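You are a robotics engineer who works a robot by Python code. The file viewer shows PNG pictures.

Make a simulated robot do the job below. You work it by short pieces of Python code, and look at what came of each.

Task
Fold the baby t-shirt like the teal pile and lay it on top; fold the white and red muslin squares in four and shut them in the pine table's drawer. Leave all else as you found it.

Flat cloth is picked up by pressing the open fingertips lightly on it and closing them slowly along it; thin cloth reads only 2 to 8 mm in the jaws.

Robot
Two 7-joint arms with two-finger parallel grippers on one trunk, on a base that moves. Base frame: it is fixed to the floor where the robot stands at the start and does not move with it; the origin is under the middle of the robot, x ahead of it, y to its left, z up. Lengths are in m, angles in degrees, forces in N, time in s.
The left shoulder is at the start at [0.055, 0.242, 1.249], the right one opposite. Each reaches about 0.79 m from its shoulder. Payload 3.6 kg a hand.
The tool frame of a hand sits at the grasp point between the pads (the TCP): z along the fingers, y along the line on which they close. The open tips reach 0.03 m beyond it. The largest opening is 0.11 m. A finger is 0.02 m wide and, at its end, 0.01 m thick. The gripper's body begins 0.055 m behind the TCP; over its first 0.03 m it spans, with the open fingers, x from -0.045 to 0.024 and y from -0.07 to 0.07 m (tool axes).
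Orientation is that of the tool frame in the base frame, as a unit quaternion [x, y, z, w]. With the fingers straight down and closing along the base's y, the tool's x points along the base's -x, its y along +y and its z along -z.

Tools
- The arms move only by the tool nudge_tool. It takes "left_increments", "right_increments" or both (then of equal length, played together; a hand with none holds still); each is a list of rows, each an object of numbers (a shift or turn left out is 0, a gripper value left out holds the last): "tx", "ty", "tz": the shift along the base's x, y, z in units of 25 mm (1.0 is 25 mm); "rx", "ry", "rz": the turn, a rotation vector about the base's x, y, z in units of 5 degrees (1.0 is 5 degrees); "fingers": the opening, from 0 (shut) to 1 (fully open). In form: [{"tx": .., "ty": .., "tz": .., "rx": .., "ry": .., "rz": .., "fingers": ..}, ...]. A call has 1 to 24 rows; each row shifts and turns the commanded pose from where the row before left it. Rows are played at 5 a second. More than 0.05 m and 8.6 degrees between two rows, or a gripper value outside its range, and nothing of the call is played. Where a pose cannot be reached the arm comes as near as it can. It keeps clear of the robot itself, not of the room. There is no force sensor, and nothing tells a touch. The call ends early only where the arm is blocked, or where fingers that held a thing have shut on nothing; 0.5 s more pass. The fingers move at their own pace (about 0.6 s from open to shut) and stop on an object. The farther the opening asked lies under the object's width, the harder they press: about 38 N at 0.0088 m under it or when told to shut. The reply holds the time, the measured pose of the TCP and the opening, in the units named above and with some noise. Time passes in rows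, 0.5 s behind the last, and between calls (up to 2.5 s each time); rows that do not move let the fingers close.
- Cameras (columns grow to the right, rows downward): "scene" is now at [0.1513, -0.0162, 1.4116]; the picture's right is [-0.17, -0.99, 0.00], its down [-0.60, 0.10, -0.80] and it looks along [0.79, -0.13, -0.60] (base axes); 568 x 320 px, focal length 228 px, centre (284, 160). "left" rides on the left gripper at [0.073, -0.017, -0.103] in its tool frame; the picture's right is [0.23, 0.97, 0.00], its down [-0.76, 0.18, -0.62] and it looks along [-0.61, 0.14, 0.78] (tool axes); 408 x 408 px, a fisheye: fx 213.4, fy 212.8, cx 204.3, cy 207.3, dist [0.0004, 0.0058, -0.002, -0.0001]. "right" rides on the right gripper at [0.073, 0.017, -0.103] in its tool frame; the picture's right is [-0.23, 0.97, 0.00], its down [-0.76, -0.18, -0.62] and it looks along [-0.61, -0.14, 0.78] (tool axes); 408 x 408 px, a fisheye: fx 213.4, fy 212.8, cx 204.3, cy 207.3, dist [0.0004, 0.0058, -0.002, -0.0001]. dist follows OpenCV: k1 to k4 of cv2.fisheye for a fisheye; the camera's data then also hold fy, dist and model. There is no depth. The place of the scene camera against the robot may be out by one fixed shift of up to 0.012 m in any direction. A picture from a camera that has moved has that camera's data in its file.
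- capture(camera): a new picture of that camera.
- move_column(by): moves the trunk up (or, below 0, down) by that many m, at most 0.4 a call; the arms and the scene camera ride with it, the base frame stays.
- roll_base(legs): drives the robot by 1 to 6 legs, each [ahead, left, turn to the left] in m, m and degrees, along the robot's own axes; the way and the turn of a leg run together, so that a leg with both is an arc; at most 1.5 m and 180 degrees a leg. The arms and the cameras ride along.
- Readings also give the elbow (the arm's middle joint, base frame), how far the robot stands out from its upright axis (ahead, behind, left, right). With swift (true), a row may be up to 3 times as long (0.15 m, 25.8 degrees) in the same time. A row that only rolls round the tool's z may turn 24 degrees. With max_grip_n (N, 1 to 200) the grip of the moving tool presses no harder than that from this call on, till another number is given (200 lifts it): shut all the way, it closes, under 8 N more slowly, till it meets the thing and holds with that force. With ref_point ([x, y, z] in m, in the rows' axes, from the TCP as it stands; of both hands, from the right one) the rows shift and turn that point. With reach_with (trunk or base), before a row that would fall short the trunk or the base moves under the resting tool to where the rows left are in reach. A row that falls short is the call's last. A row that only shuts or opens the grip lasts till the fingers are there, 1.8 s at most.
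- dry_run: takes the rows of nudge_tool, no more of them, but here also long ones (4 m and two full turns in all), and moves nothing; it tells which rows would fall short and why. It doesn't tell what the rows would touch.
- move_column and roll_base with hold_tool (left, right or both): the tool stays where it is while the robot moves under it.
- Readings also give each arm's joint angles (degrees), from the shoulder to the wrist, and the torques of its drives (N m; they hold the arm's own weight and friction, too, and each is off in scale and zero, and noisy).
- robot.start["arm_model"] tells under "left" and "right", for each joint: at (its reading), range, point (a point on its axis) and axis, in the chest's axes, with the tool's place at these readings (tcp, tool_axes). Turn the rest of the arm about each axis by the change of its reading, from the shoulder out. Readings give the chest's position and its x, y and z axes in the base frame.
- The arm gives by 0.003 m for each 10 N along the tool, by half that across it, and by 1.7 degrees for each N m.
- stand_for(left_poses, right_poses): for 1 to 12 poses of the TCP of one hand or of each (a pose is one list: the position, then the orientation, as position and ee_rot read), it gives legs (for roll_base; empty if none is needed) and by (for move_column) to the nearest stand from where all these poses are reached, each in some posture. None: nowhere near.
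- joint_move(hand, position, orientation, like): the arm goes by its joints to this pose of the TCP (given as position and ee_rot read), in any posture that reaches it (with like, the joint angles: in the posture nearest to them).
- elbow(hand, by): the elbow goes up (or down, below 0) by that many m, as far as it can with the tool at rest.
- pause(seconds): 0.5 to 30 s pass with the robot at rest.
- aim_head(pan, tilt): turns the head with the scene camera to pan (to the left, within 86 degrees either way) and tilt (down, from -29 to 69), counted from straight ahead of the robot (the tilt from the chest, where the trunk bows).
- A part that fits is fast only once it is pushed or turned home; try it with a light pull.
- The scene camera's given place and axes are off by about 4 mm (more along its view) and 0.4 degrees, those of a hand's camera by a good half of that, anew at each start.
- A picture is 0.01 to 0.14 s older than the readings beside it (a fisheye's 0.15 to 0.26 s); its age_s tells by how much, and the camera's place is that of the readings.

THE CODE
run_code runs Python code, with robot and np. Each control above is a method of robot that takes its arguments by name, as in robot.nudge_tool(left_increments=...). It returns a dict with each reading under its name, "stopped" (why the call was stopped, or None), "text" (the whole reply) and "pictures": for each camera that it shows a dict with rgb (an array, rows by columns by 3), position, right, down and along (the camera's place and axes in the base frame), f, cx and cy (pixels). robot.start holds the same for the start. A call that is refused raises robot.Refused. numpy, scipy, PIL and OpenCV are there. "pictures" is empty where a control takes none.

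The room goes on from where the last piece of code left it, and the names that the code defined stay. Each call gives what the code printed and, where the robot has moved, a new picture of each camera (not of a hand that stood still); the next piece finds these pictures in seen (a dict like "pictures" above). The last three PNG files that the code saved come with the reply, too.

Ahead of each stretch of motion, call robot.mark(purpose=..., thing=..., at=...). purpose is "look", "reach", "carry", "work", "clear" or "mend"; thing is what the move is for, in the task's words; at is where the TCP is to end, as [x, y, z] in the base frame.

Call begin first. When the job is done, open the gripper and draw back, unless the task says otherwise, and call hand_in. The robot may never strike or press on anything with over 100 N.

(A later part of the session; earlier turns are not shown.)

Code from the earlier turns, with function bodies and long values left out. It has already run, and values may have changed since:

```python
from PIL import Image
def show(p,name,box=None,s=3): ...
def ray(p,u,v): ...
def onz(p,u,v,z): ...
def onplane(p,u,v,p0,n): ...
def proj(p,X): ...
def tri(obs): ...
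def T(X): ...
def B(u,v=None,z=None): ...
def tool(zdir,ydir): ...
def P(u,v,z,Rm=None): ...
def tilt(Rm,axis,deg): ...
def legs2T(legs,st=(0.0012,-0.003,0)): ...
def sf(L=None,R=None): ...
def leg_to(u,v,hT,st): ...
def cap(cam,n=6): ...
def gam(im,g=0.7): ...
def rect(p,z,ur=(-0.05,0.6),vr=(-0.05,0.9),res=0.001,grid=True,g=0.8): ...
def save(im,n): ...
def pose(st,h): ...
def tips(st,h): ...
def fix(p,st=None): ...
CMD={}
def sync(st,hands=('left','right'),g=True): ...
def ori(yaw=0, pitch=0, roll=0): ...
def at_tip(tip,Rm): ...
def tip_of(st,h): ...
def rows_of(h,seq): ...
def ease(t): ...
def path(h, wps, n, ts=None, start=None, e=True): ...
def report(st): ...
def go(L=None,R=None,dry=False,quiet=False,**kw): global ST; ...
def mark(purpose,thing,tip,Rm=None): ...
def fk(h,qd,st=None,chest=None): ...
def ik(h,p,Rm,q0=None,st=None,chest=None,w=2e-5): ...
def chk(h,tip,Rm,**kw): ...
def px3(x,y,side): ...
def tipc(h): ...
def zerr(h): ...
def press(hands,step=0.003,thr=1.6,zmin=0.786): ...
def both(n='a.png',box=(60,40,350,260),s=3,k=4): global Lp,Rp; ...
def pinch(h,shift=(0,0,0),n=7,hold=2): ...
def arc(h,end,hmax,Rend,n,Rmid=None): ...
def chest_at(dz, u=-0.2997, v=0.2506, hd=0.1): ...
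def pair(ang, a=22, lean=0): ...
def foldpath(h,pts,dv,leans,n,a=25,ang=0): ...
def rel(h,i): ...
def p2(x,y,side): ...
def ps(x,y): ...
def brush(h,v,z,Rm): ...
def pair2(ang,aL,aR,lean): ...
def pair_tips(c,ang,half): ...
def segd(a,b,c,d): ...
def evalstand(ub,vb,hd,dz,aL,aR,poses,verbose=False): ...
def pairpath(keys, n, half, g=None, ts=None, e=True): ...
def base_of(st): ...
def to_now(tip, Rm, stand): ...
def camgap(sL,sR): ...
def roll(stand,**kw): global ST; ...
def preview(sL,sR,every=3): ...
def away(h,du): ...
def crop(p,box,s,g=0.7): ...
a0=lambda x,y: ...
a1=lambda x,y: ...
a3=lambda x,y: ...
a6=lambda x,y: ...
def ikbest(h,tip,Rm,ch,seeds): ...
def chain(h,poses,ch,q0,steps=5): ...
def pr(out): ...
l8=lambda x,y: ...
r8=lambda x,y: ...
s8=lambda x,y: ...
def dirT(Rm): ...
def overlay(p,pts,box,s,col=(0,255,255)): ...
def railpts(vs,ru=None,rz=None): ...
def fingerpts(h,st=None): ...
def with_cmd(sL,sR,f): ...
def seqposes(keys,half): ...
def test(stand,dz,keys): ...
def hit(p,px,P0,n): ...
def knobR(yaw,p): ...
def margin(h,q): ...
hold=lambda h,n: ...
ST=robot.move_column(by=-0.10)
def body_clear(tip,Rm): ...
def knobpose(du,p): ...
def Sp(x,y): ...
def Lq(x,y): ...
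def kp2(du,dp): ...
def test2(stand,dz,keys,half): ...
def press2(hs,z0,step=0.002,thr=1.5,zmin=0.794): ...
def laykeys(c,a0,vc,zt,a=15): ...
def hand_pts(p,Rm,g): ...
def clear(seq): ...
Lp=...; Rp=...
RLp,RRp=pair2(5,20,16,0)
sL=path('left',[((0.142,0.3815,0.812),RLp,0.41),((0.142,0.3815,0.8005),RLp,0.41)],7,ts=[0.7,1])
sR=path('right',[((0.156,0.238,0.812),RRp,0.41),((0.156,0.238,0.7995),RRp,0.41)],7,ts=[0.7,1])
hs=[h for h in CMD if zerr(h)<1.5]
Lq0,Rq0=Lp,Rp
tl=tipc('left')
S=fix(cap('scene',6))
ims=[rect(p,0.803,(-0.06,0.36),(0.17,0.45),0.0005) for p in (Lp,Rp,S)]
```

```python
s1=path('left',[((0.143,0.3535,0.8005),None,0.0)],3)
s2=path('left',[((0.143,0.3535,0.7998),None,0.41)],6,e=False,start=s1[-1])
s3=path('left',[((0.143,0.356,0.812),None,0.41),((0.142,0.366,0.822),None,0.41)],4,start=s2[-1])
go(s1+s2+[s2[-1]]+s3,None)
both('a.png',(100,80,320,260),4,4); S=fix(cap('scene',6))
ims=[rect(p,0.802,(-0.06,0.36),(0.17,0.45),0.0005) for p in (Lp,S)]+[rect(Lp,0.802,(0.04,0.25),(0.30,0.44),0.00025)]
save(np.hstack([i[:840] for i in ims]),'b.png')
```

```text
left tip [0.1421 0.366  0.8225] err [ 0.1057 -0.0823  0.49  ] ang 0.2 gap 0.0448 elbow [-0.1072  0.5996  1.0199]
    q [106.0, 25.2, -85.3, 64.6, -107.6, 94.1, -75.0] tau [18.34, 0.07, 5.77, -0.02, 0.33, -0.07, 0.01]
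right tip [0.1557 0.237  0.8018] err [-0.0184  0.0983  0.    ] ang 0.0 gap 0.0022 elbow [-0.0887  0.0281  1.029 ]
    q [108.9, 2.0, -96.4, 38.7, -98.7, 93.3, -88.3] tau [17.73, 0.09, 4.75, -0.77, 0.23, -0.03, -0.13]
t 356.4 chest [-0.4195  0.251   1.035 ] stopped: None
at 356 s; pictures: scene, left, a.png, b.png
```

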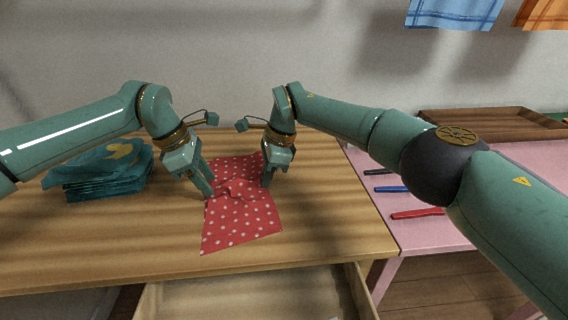

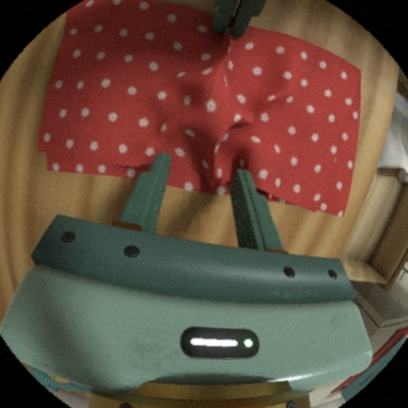

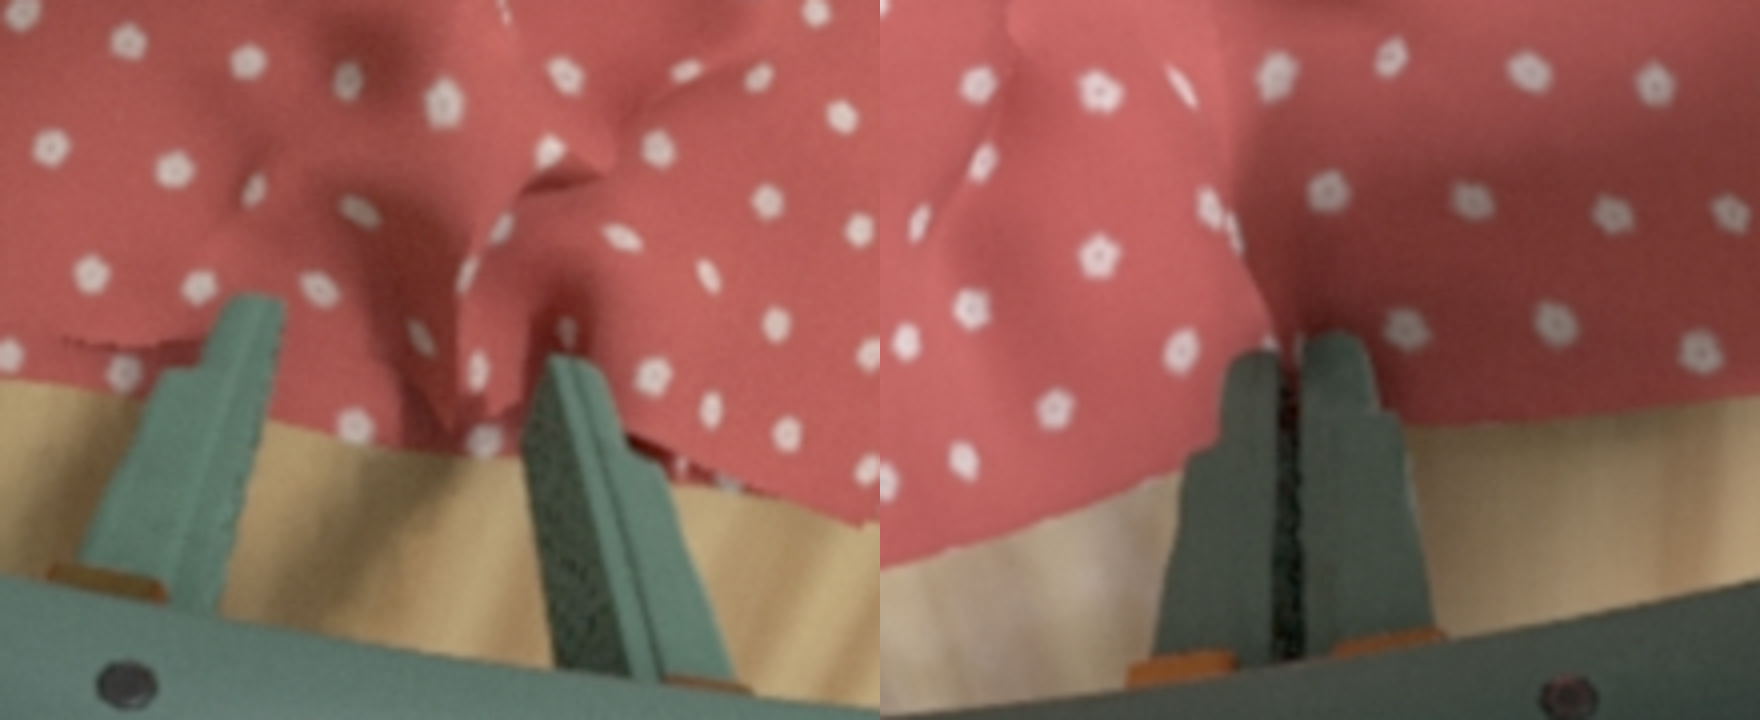

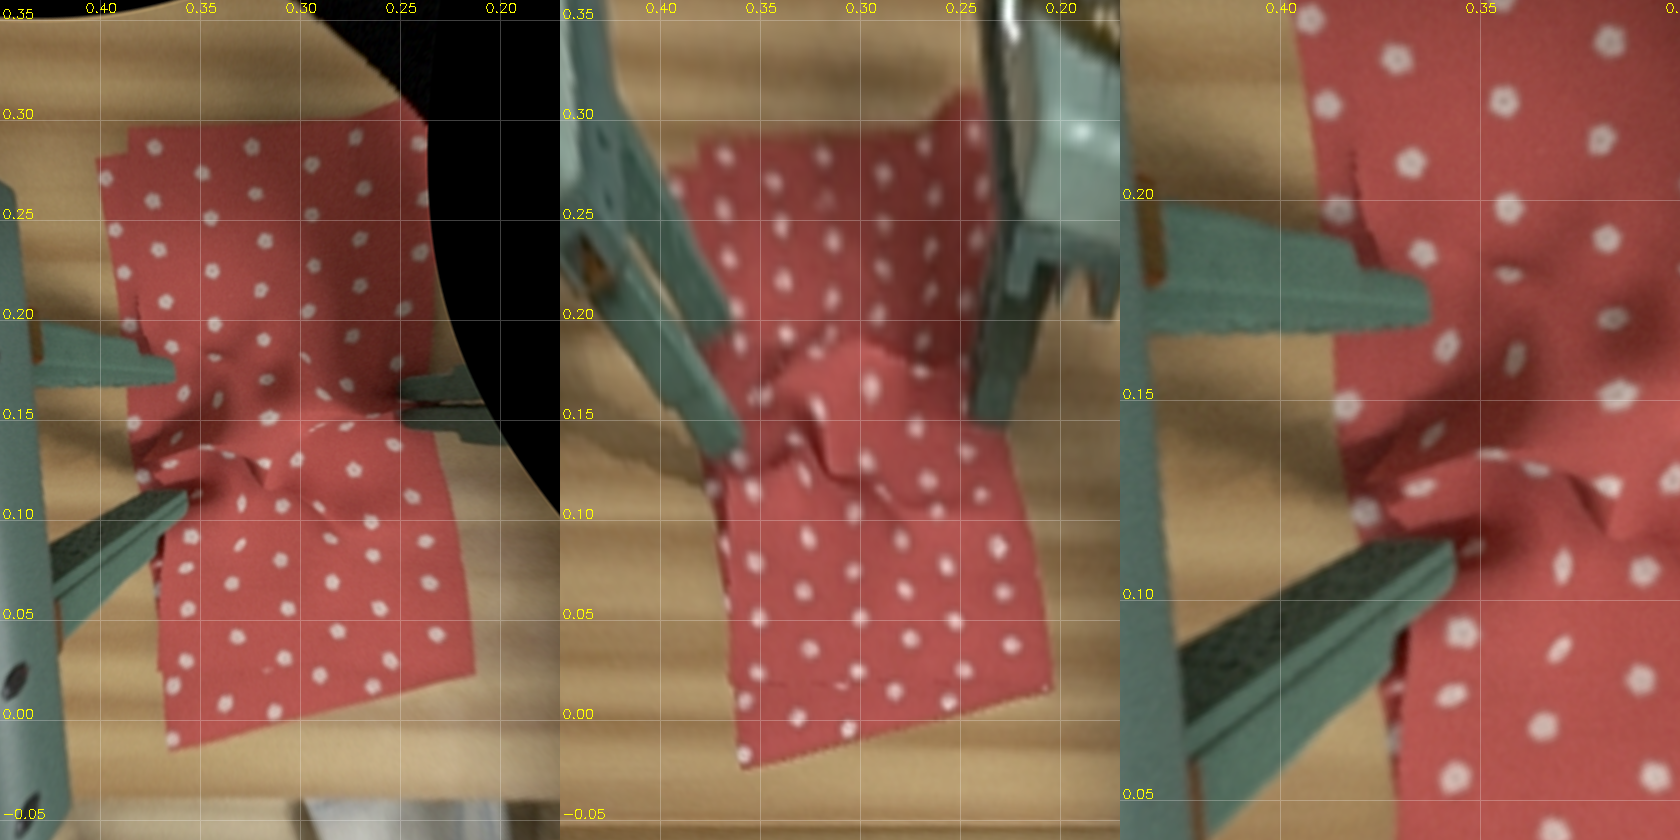

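```python
RLq=pair2(9,26,16,0)[0]
go(path('left',[((0.131,0.3735,0.815),RLq,0.42),((0.131,0.3728,0.7995),RLq,0.42)],6,ts=[0.6,1]),None,quiet=True); print(zerr('left'),ST['left_joint torques'])
if zerr('left')<1.8: press2(['left'],{'left':0},step=0.002,thr=1.9)
Lq0=cap('left',4)
save(np.array(Image.fromarray(gam(Lq0['rgb'])).crop((120,110,300,230)).resize((1080,720),Image.BICUBIC)),'a.png')
```

```text
2.036178611025008 [14.22, 1.48, 4.69, 0.89, 0.1, -0.15, 0.02]
at 358 s; pictures: scene, left, a.png
```

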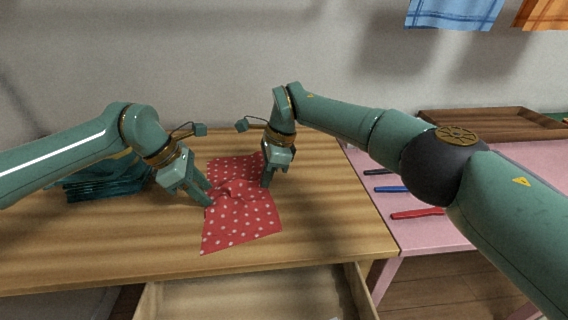

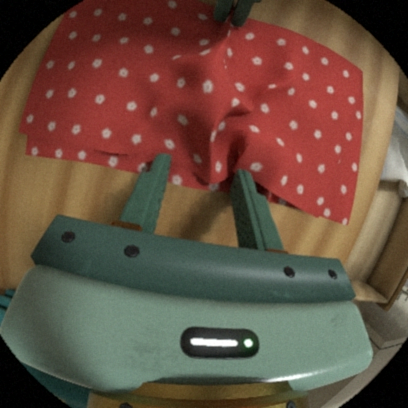

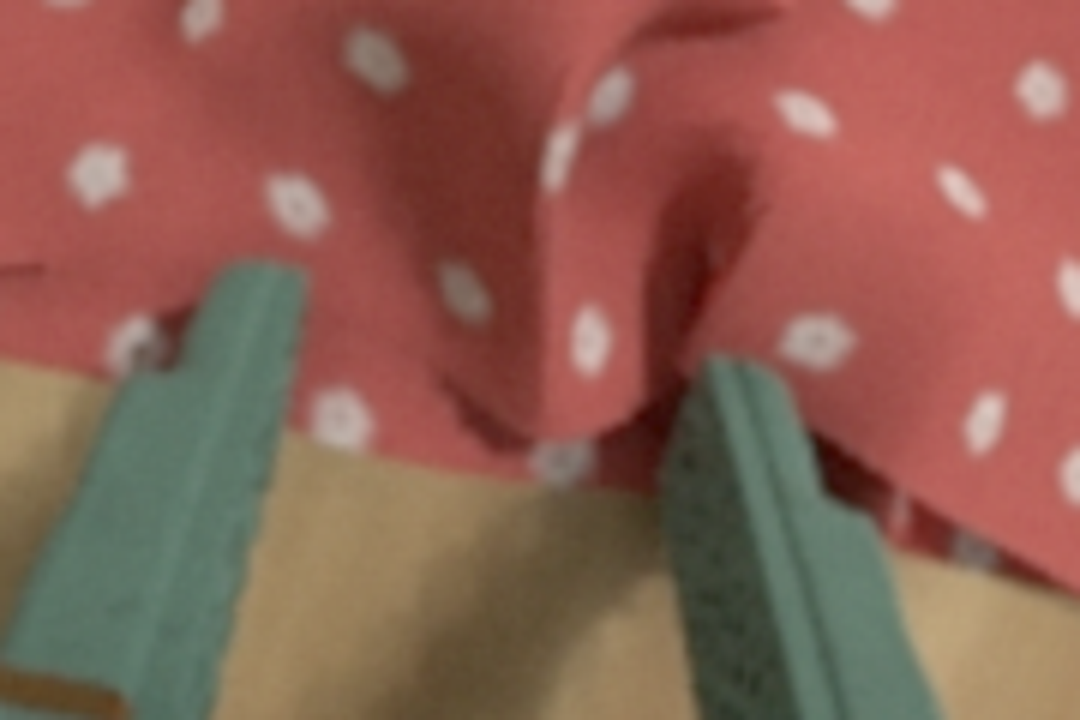

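```python
go(pinch('left',(0,-0.001,0),n=10),None)
both('a.png',(100,80,320,260),4,4); S=fix(cap('scene',6))
ims=[rect(p,0.802,(-0.06,0.36),(0.17,0.45),0.0005) for p in (Lq0,Lp,S)]
save(np.hstack(ims),'b.png')
```

```text
left tip [0.1315 0.3714 0.802 ] err [ 0.5413 -0.3094  2.4362] ang 0.2 gap 0.0022 elbow [-0.1222  0.6312  0.992 ]
    q [99.9, 31.4, -80.8, 72.4, -105.9, 86.5, -68.5] tau [14.79, 1.26, 4.8, 0.36, -0.22, -0.23, -0.02]
right tip [0.1555 0.237  0.8018] err [-0.2334  0.1598  0.    ] ang 0.1 gap 0.0022 elbow [-0.0887  0.0281  1.029 ]
    q [108.8, 2.0, -96.4, 38.7, -98.7, 93.2, -88.3] tau [18.18, 0.14, 4.89, -1.5, 0.39, 0.15, -0.17]
t 367.2 chest [-0.42    0.251   1.0351] stopped: None
at 367 s; pictures: scene, left, a.png, b.png
```

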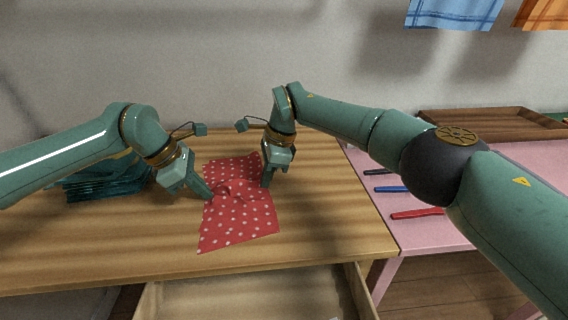

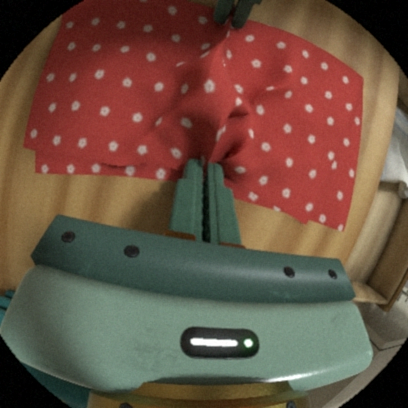

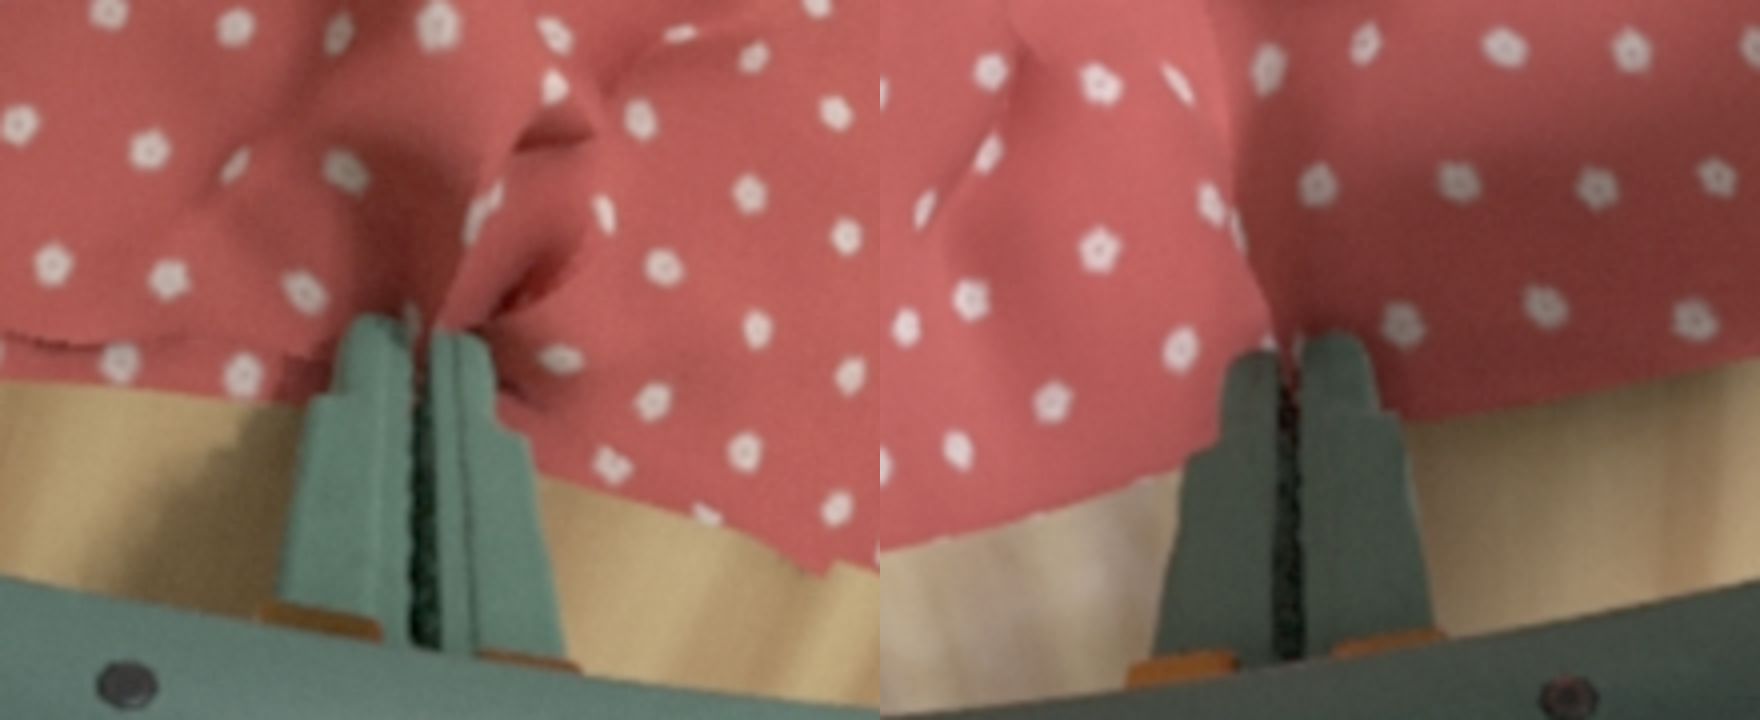

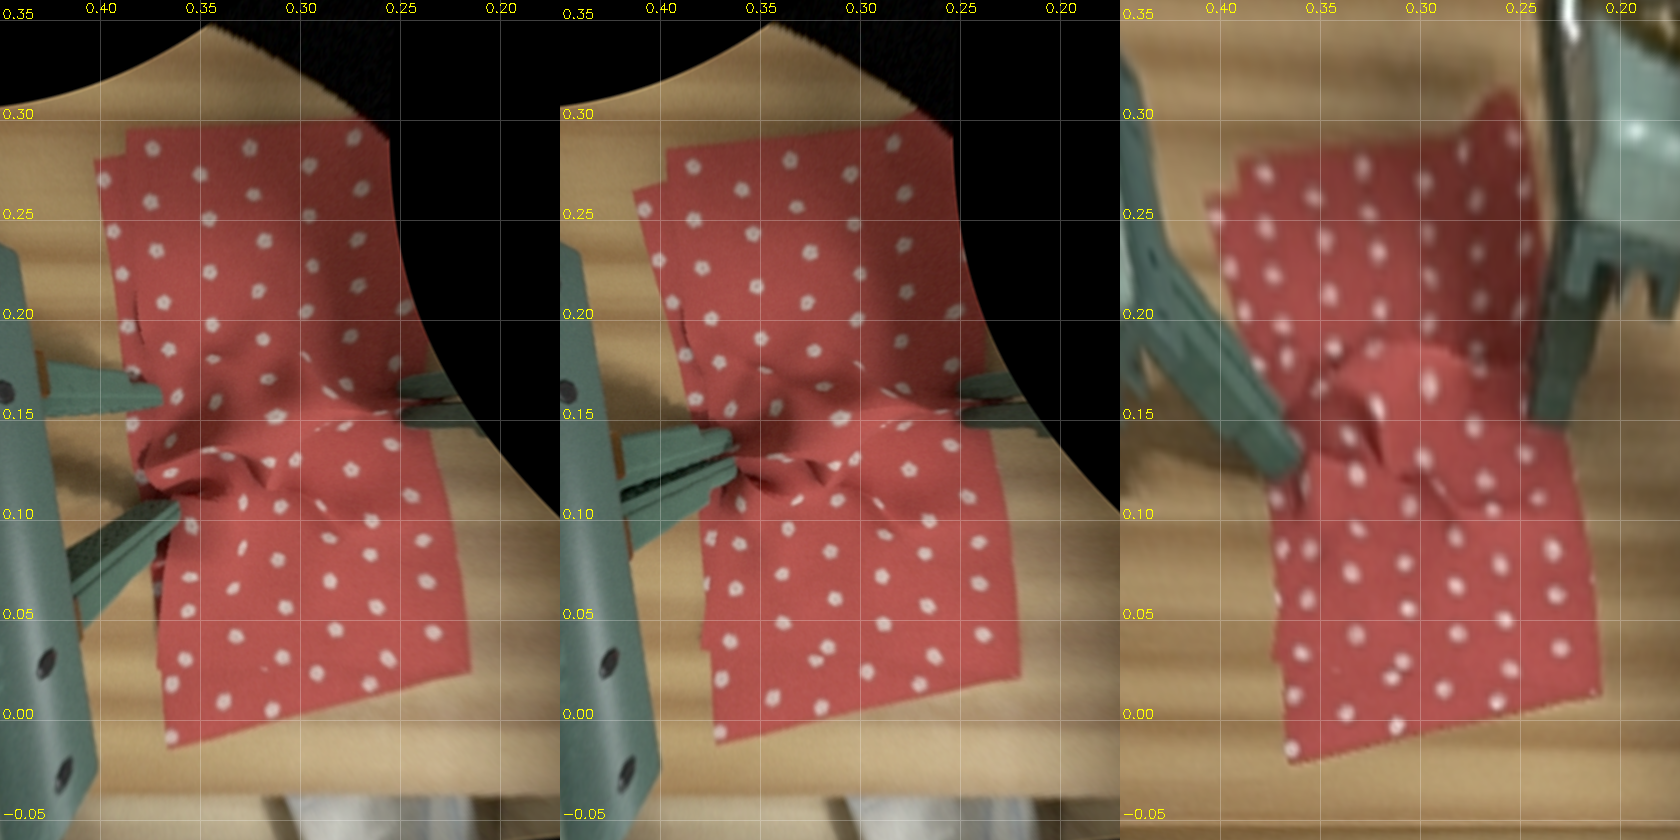

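```python
mark('work','red muslin square',(0.135,0.385,0.97),RLp)
Rq=pair2(9,20,16,0)
sL=path('left',[(tipc('left')+[0.001,0.012,0.065],Rq[0],0.0)],6); sR=path('right',[(tipc('right')+[0,0,0.063],Rq[1],0.0)],6)
go(sL,sR)
both('a.png',(0,0,408,300),2,4); S=fix(cap('scene',6))
save(np.array(Image.fromarray(gam(S['rgb'],0.9)).crop((160,120,310,260)).resize((1200,1120),Image.BICUBIC)),'s.png')
```

```text
left tip [0.1328 0.3842 0.8645] err [0.7204 0.3122 0.0092] ang 0.2 gap 0.0022 elbow [-0.1165  0.6221  1.0401]
    q [110.1, 29.8, -84.6, 70.5, -107.5, 97.2, -70.3] tau [18.23, 0.43, 6.23, 0.31, 0.0, -0.05, 0.06]
right tip [0.1562 0.2373 0.8649] err [0.4684 0.3768 0.0823] ang 0.2 gap 0.0022 elbow [-0.0913  0.0418  1.0631]
    q [115.3, -0.7, -97.4, 33.0, -97.3, 102.6, -98.1] tau [18.15, 1.33, 4.28, -1.92, 0.17, 0.12, -0.17]
t 368.9 chest [-0.4194  0.2512  1.0349] stopped: None
at 369 s; pictures: scene, right, left, a.png, s.png
```

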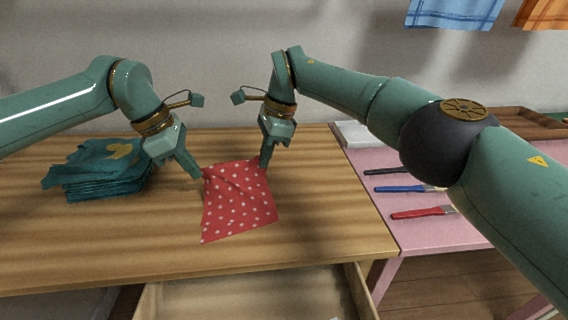

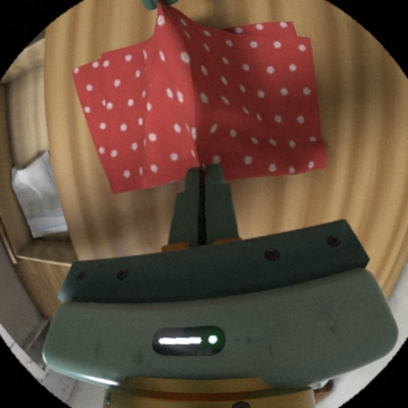

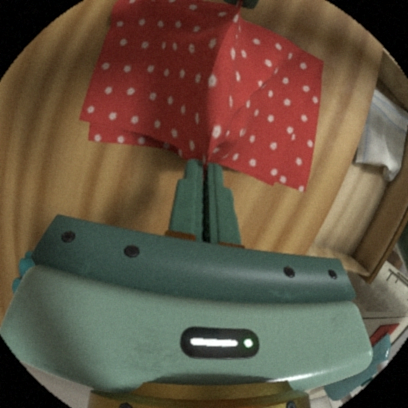

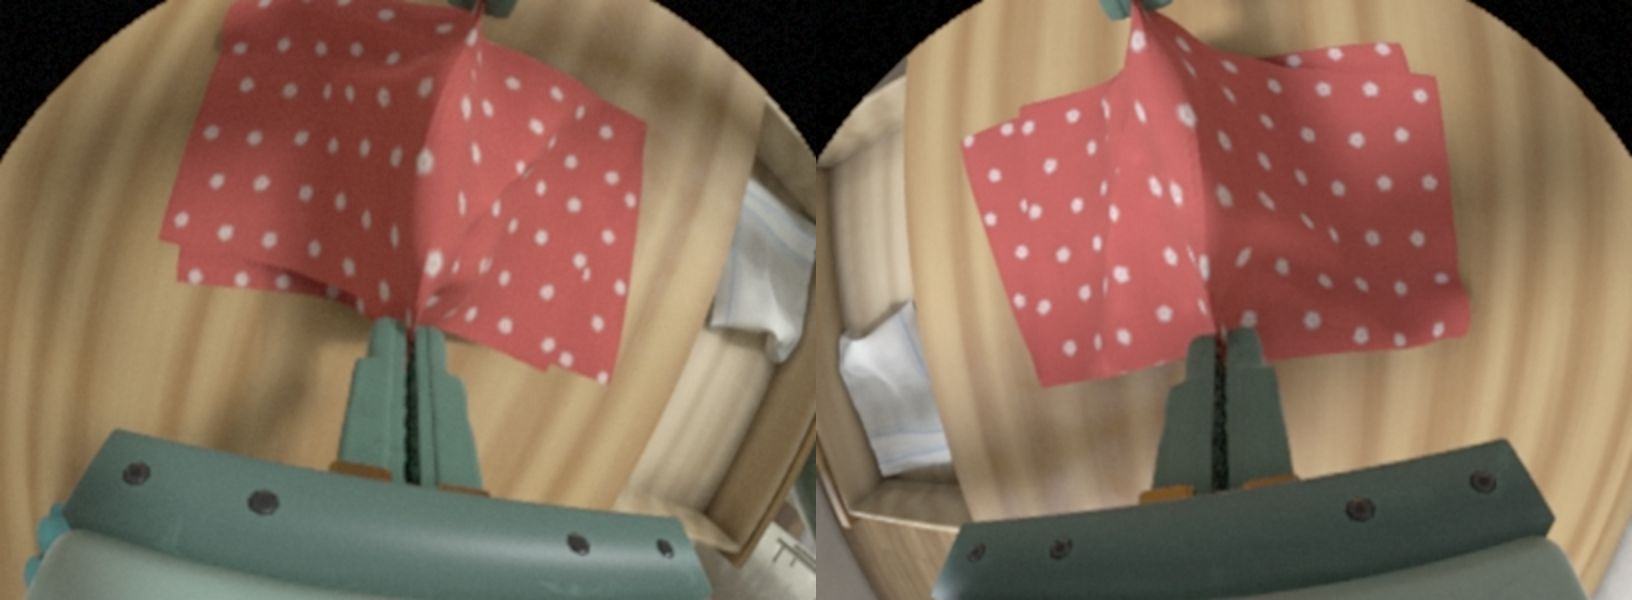

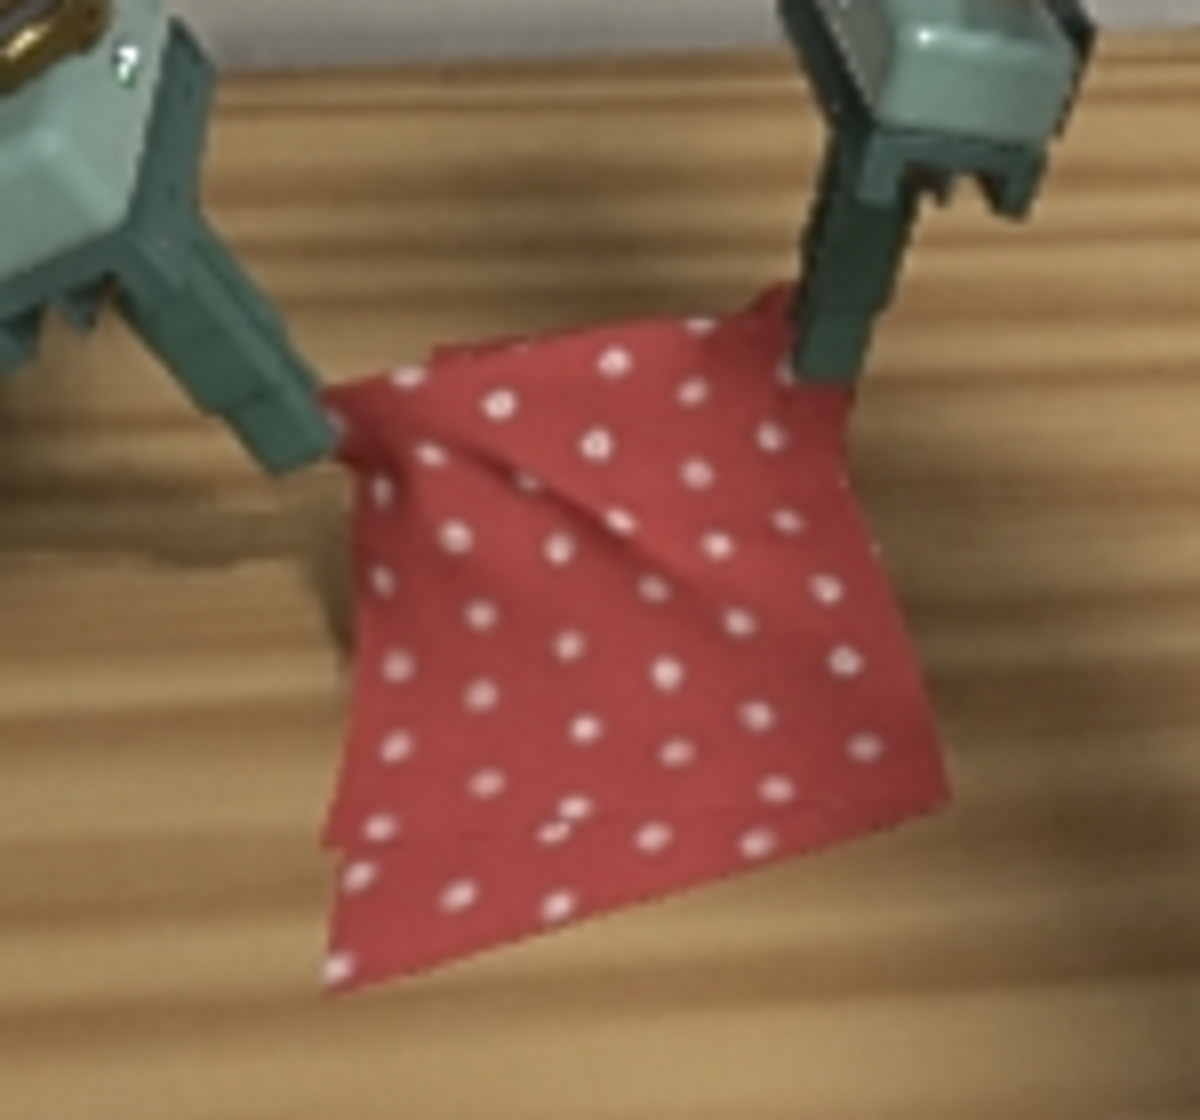

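```python
ims=[rect(p,0.802,(-0.06,0.36),(0.17,0.45),0.0005) for p in (Lp,Rp,S)]
save(np.hstack(ims),'b.png')
save(np.array(Image.fromarray(gam(Lp['rgb'],0.6)).crop((70,90,330,230)).resize((1560,840),Image.BICUBIC)),'a.png')
```

```text
at 369 s; pictures: b.png, a.png
```

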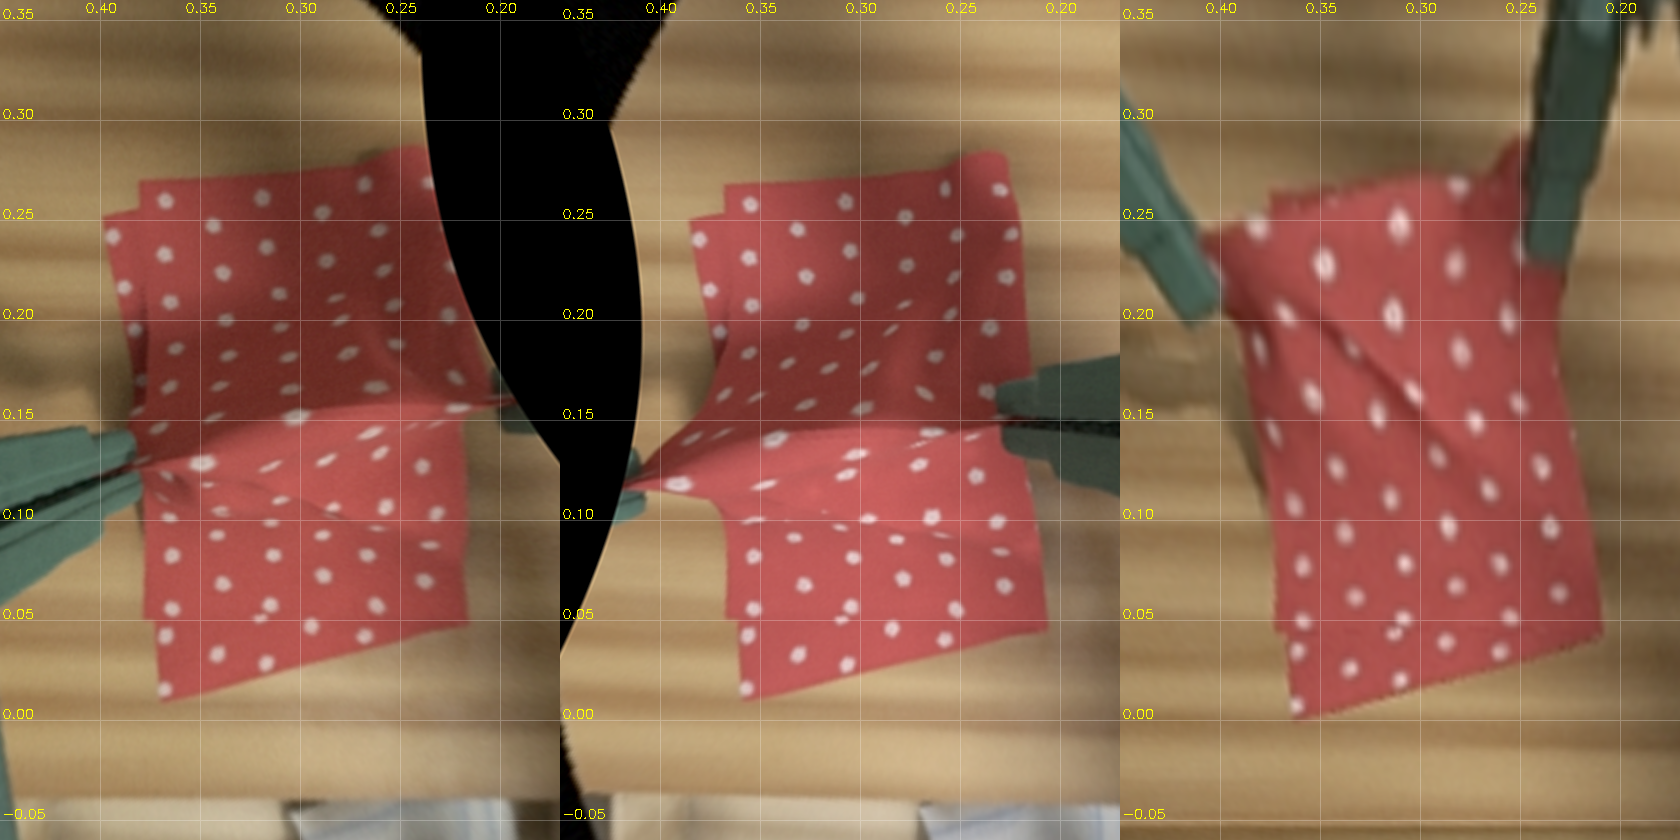

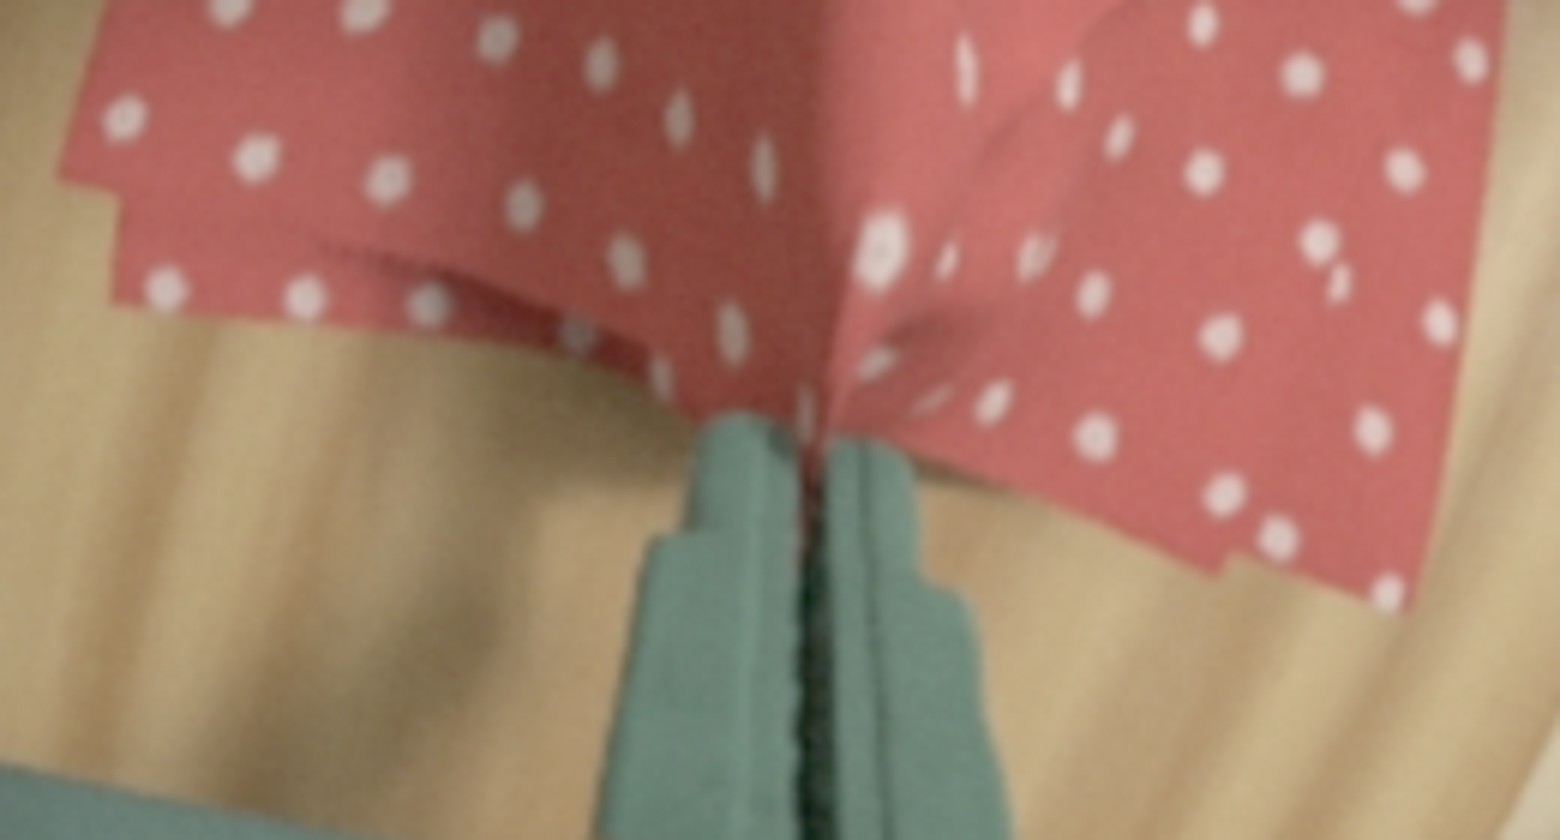

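```python
c=(tipc('left')+tipc('right'))/2; d=tipc('left')-tipc('right'); hf=np.linalg.norm(d)/2-0.001; print(c,hf,np.degrees(np.arctan2(-d[0],d[1])))
keys=[(c,9,20,16,0),((0.10,0.315,0.90),5,18,16,0)]
sL,sR=pairpath(keys,5,hf)
mark('carry','red muslin square',(-0.257,0.42,0.706),RLp)
go(sL,sR,quiet=True)
ST=robot.move_column(by=0.10); sync(ST,g=False); report(ST); print([l for l in ST['text'].split('\n') if 'short' in l])
both('a.png',(0,0,408,300),2,4); S=fix(cap('scene',6))
save(np.array(Image.fromarray(gam(S['rgb'],0.9)).crop((130,70,330,260)).resize((1200,1140),Image.BICUBIC)),'s.png')
```

```text
[0.1438 0.3103 0.8646] 0.0734173999766268 9.157452266351592
left tip [0.0956 0.3878 0.9984] err [0. 0. 0.] ang 0.0 gap 0.0022 elbow [-0.156   0.6109  1.1781]
    q [111.4, 27.5, -92.4, 65.9, -100.8, 99.6, -77.1] tau [18.7, 0.76, 6.31, -0.13, 0.27, -0.06, 0.02]
right tip [0.1072 0.2418 0.9973] err [0. 0. 0.] ang 0.0 gap 0.0022 elbow [-0.1344  0.0277  1.188 ]
    q [113.3, 2.0, -99.8, 40.5, -93.4, 101.2, -89.0] tau [18.83, 1.5, 5.69, -1.81, 0.37, 0.23, -0.21]
t 372.5 chest [-0.4593  0.2511  1.1328] stopped: None
[]
at 374 s; pictures: scene, right, left, a.png, s.png
```

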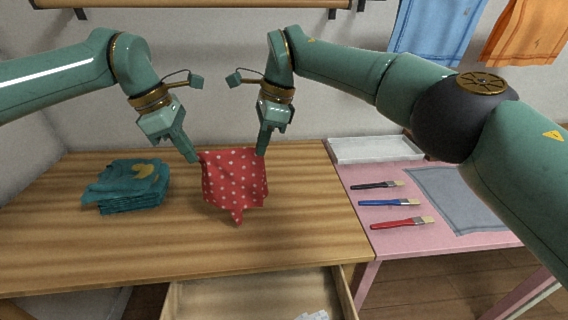

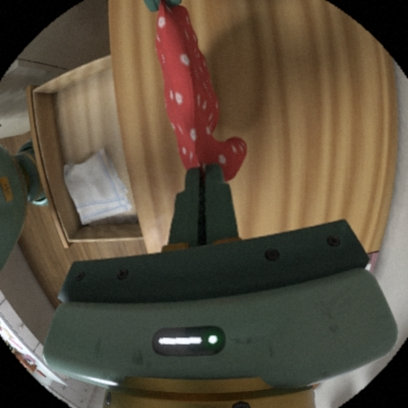

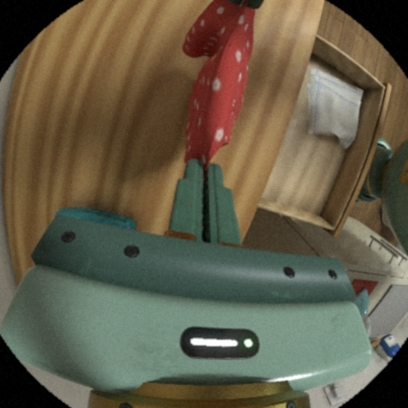

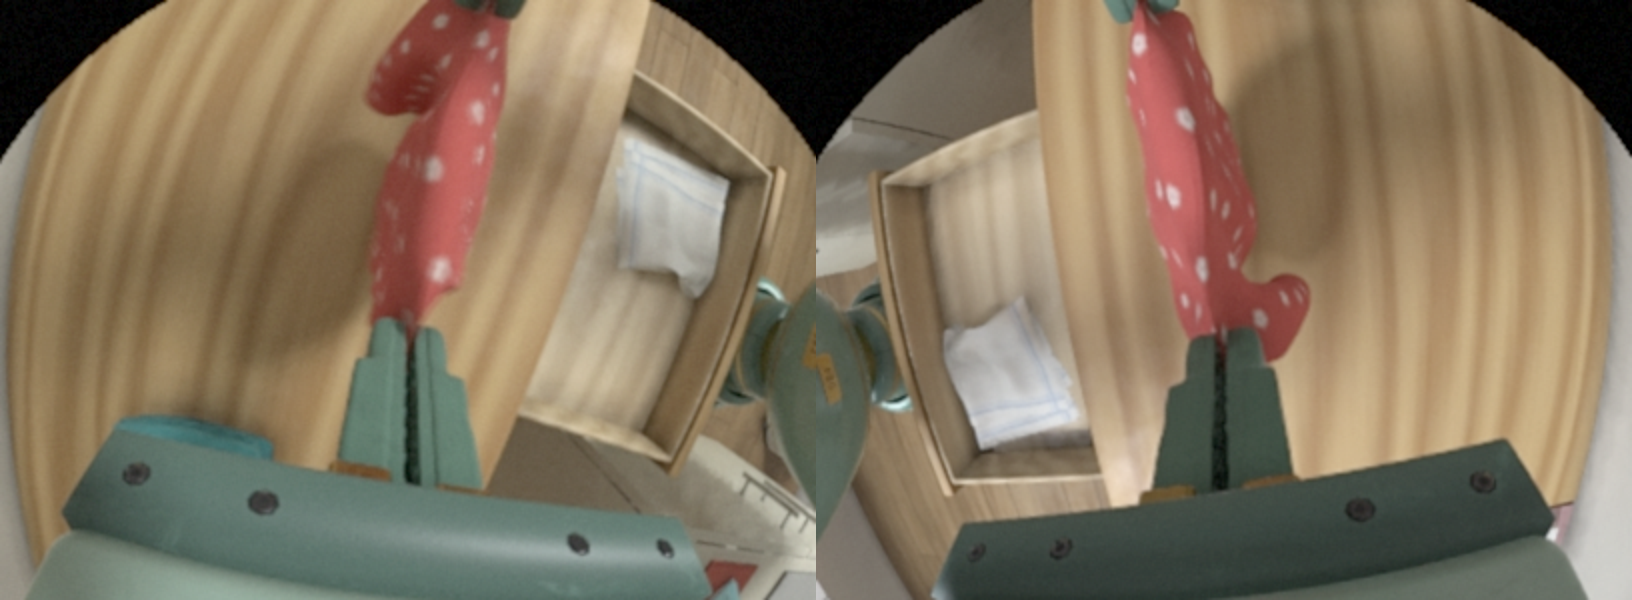

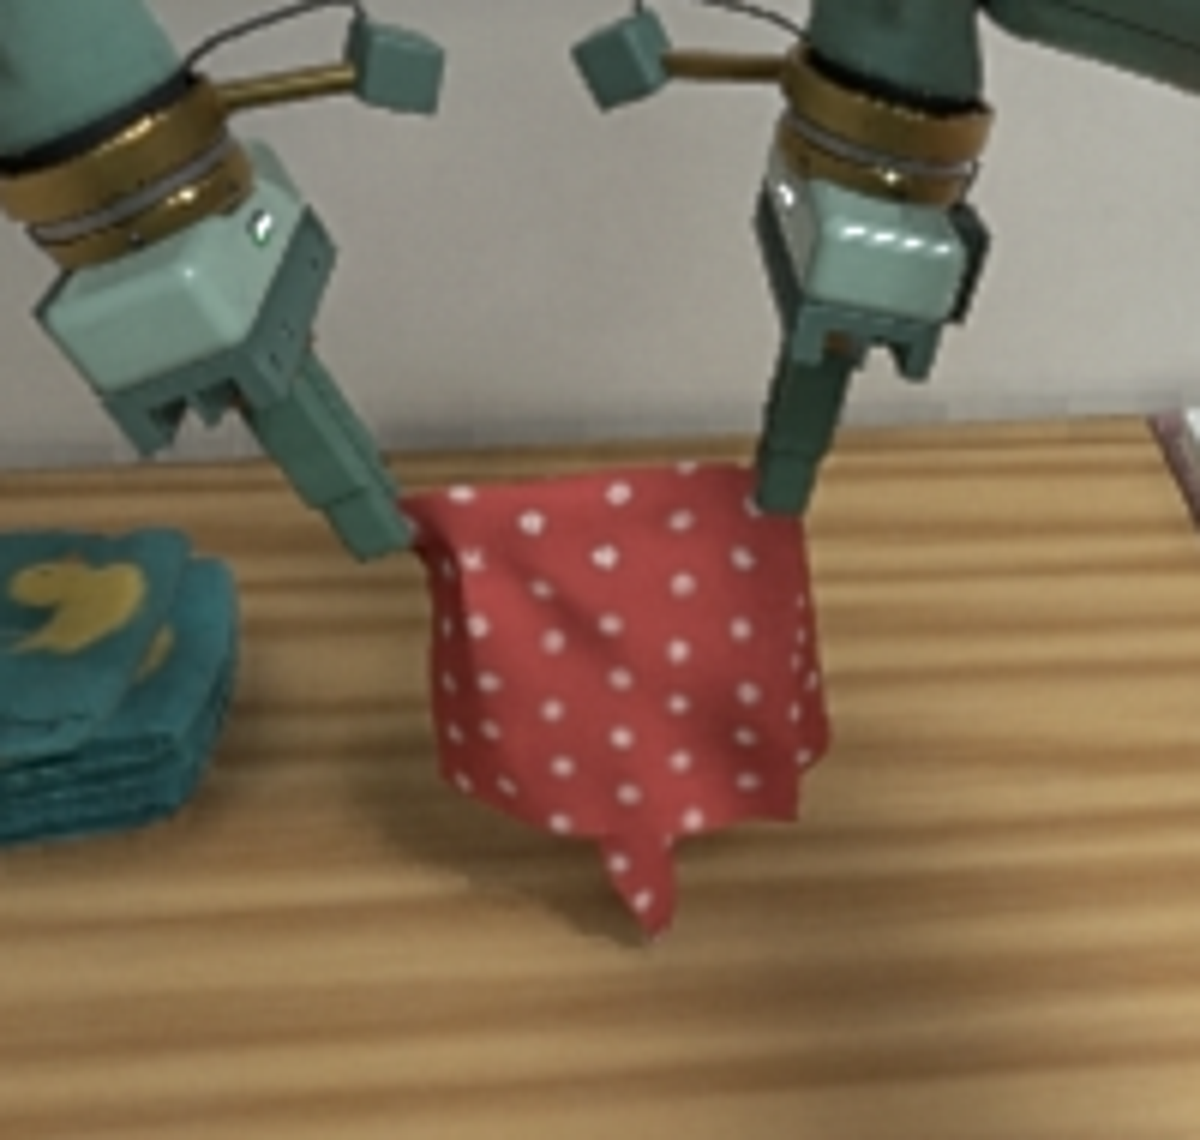

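```python
tl=tipc('left'); tr=tipc('right')
RL1=pair2(0,24,16,22)[0]; RR1=pair2(0,24,25,12)[1]
sL=path('left',[((0.075,0.29,1.10),pair2(3,21,16,12)[0],0.0),((0.055,0.175,1.185),RL1,0.0)],12)
sR=path('right',[((0.088,0.16,1.04),pair2(3,21,20,6)[1],0.0),((0.062,0.085,1.075),RR1,0.0)],12)
print(np.round([np.linalg.norm((a[0]+0.03*dirT(a[1]))-(b[0]+0.03*dirT(b[1]))) for a,b in zip(sL,sR)],3),camgap(sL,sR))
r2=path('right',[(tipc('right')*0+[0.062,0.083,1.076],RR1,0.3)],2,e=False,start=sR[-1])
r3=path('right',[((0.055,0.03,1.09),pair2(0,0,20,8)[1],0.36),((0.04,-0.04,1.05),pair2(0,0,12,4)[1],0.36)],6,start=r2[-1])
SL=sL+[sL[-1]]*8; SR=sR+r2+r3
go(SL,SR,dry=True); preview(SL,SR,4)
```

```text
[0.146 0.144 0.143 0.142 0.142 0.141 0.141 0.141 0.141 0.142 0.142 0.142] [0.09 0.09 0.09 0.09 0.1  0.11 0.11 0.12 0.12 0.13 0.13 0.13]
dry: every row is in reach | max step [(31, np.float64(2.7)), (27, np.float64(3.3))]
3 L e0 elb [-0.15  0.6   1.2 ] wr [0.05 0.41 1.26] q [ 116   25  -89   72 -102   97  -68] R e0 elb [-0.14 -0.05  1.2 ] wr [0.09 0.13 1.23] q [116  15 -97  58 -94  97 -82]
7 L e0 elb [-0.15  0.55  1.24] wr [0.01 0.32 1.33] q [ 123   15  -84   72 -105   95  -60] R e0 elb [-0.17 -0.13  1.21] wr [0.05 0.05 1.26] q [119  32 -94  76 -94  93 -77]
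11 L e0 elb [-0.16  0.5   1.27] wr [-0.02  0.26  1.37] q [ 127    6  -82   66 -106   93  -58] R e0 elb [-0.2  -0.18  1.21] wr [ 0.02 -0.01  1.27] q [120  43 -92  85 -94  91 -76]
15 L e0 elb [-0.16  0.5   1.27] wr [-0.02  0.26  1.37] q [ 127    6  -82   66 -106   93  -58] R e0 elb [-0.21 -0.19  1.22] wr [ 0.02 -0.04  1.29] q [124  44 -95  81 -94  99 -84]
19 L e0 elb [-0.16  0.5   1.27] wr [-0.02  0.26  1.37] q [ 127    6  -82   66 -106   93  -58] R e0 elb [-0.23 -0.21  1.22] wr [ 0.02 -0.09  1.26] q [ 127   49 -104   81 -101  107  -93]
at 374 s; pictures: scene
```

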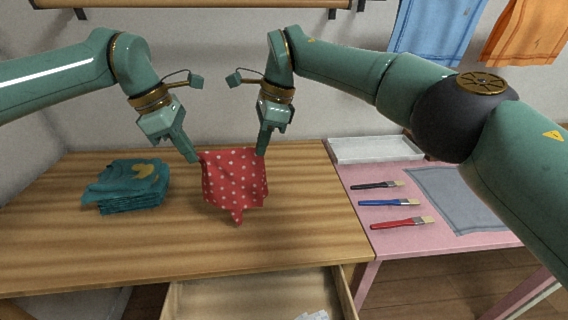

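```python
import inspect, time
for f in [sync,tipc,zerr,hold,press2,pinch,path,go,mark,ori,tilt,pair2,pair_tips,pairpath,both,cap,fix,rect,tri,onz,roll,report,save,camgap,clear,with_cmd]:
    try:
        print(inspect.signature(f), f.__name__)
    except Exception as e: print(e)
print(len(SL),len(SR))
p=cap('scene'); save('s.png',p['rgb']) if False else None
from PIL import Image
Image.fromarray(p['rgb']).resize((1136,640),Image.LANCZOS).save('s.png')
```

```text
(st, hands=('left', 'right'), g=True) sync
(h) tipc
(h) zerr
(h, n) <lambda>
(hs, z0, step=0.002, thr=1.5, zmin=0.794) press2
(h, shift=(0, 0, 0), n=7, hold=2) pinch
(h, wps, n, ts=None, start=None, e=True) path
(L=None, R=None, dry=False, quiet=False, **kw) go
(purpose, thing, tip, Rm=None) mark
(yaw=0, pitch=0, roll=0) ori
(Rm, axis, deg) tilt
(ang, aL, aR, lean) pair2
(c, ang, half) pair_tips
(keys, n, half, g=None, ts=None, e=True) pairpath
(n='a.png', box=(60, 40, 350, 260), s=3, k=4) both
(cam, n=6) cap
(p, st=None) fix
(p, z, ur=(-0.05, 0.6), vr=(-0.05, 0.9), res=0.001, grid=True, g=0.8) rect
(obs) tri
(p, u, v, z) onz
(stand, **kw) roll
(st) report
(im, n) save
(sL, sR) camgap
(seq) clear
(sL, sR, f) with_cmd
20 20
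at 374 s; pictures: s.png
```

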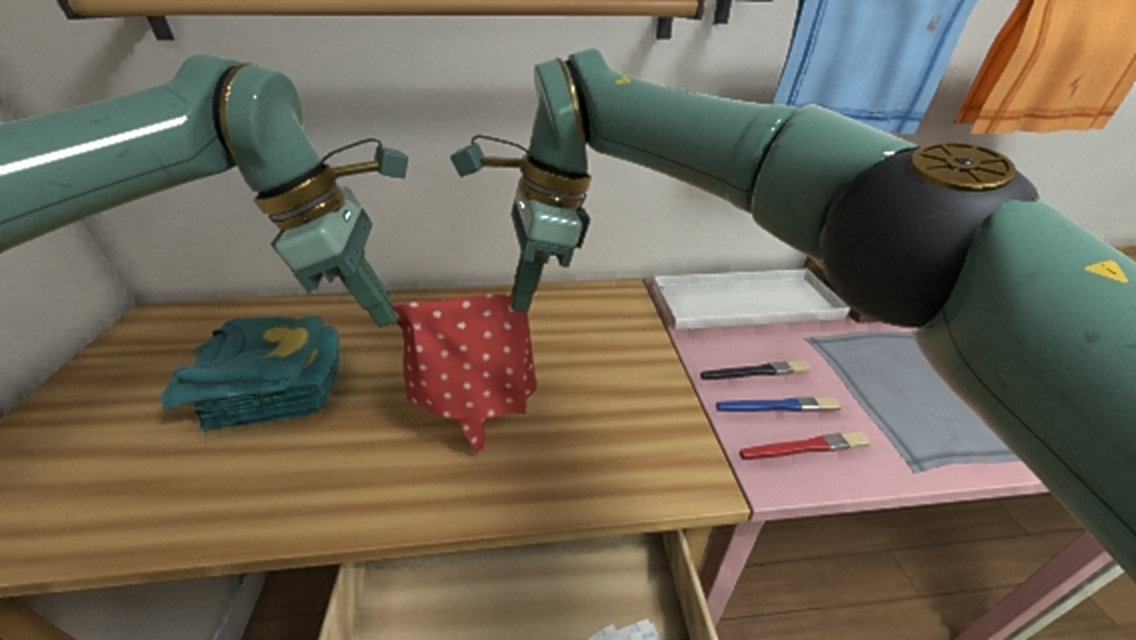

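```python
print(SL[0]); print(SR[0])
for a,b in zip(SL,SR):
    print(np.round(T(tip_of(a[0],a[1])),3) if False else '', end='')
print(CMD)
```

```text
(array([0.0924, 0.3894, 1.0361]), array([[-0.0994, -0.995 , -0.0083],
       [-0.9449,  0.0971, -0.3126],
       [ 0.3118, -0.0232, -0.9499]]), 0.0)
(array([0.1063, 0.2268, 1.0298]), array([[ 0.0913,  0.995 ,  0.0403],
       [ 0.9559, -0.0989,  0.2765],
       [ 0.2791,  0.0132, -0.9602]]), 0.0)
{'left': [array([0.0946, 0.397 , 1.0269]), array([[-0.0907, -0.9956, -0.0229],
       [-0.9473,  0.0934, -0.3065],
       [ 0.3073, -0.0061, -0.9516]]), 0.0], 'right': [array([0.1078, 0.2336, 1.0262]), array([[ 0.0912,  0.9953,  0.0313],
       [ 0.9575, -0.0963,  0.2719],
       [ 0.2737,  0.0051, -0.9618]]), 0.0]}
at 374 s; pictures: none, as the robot has not moved
```

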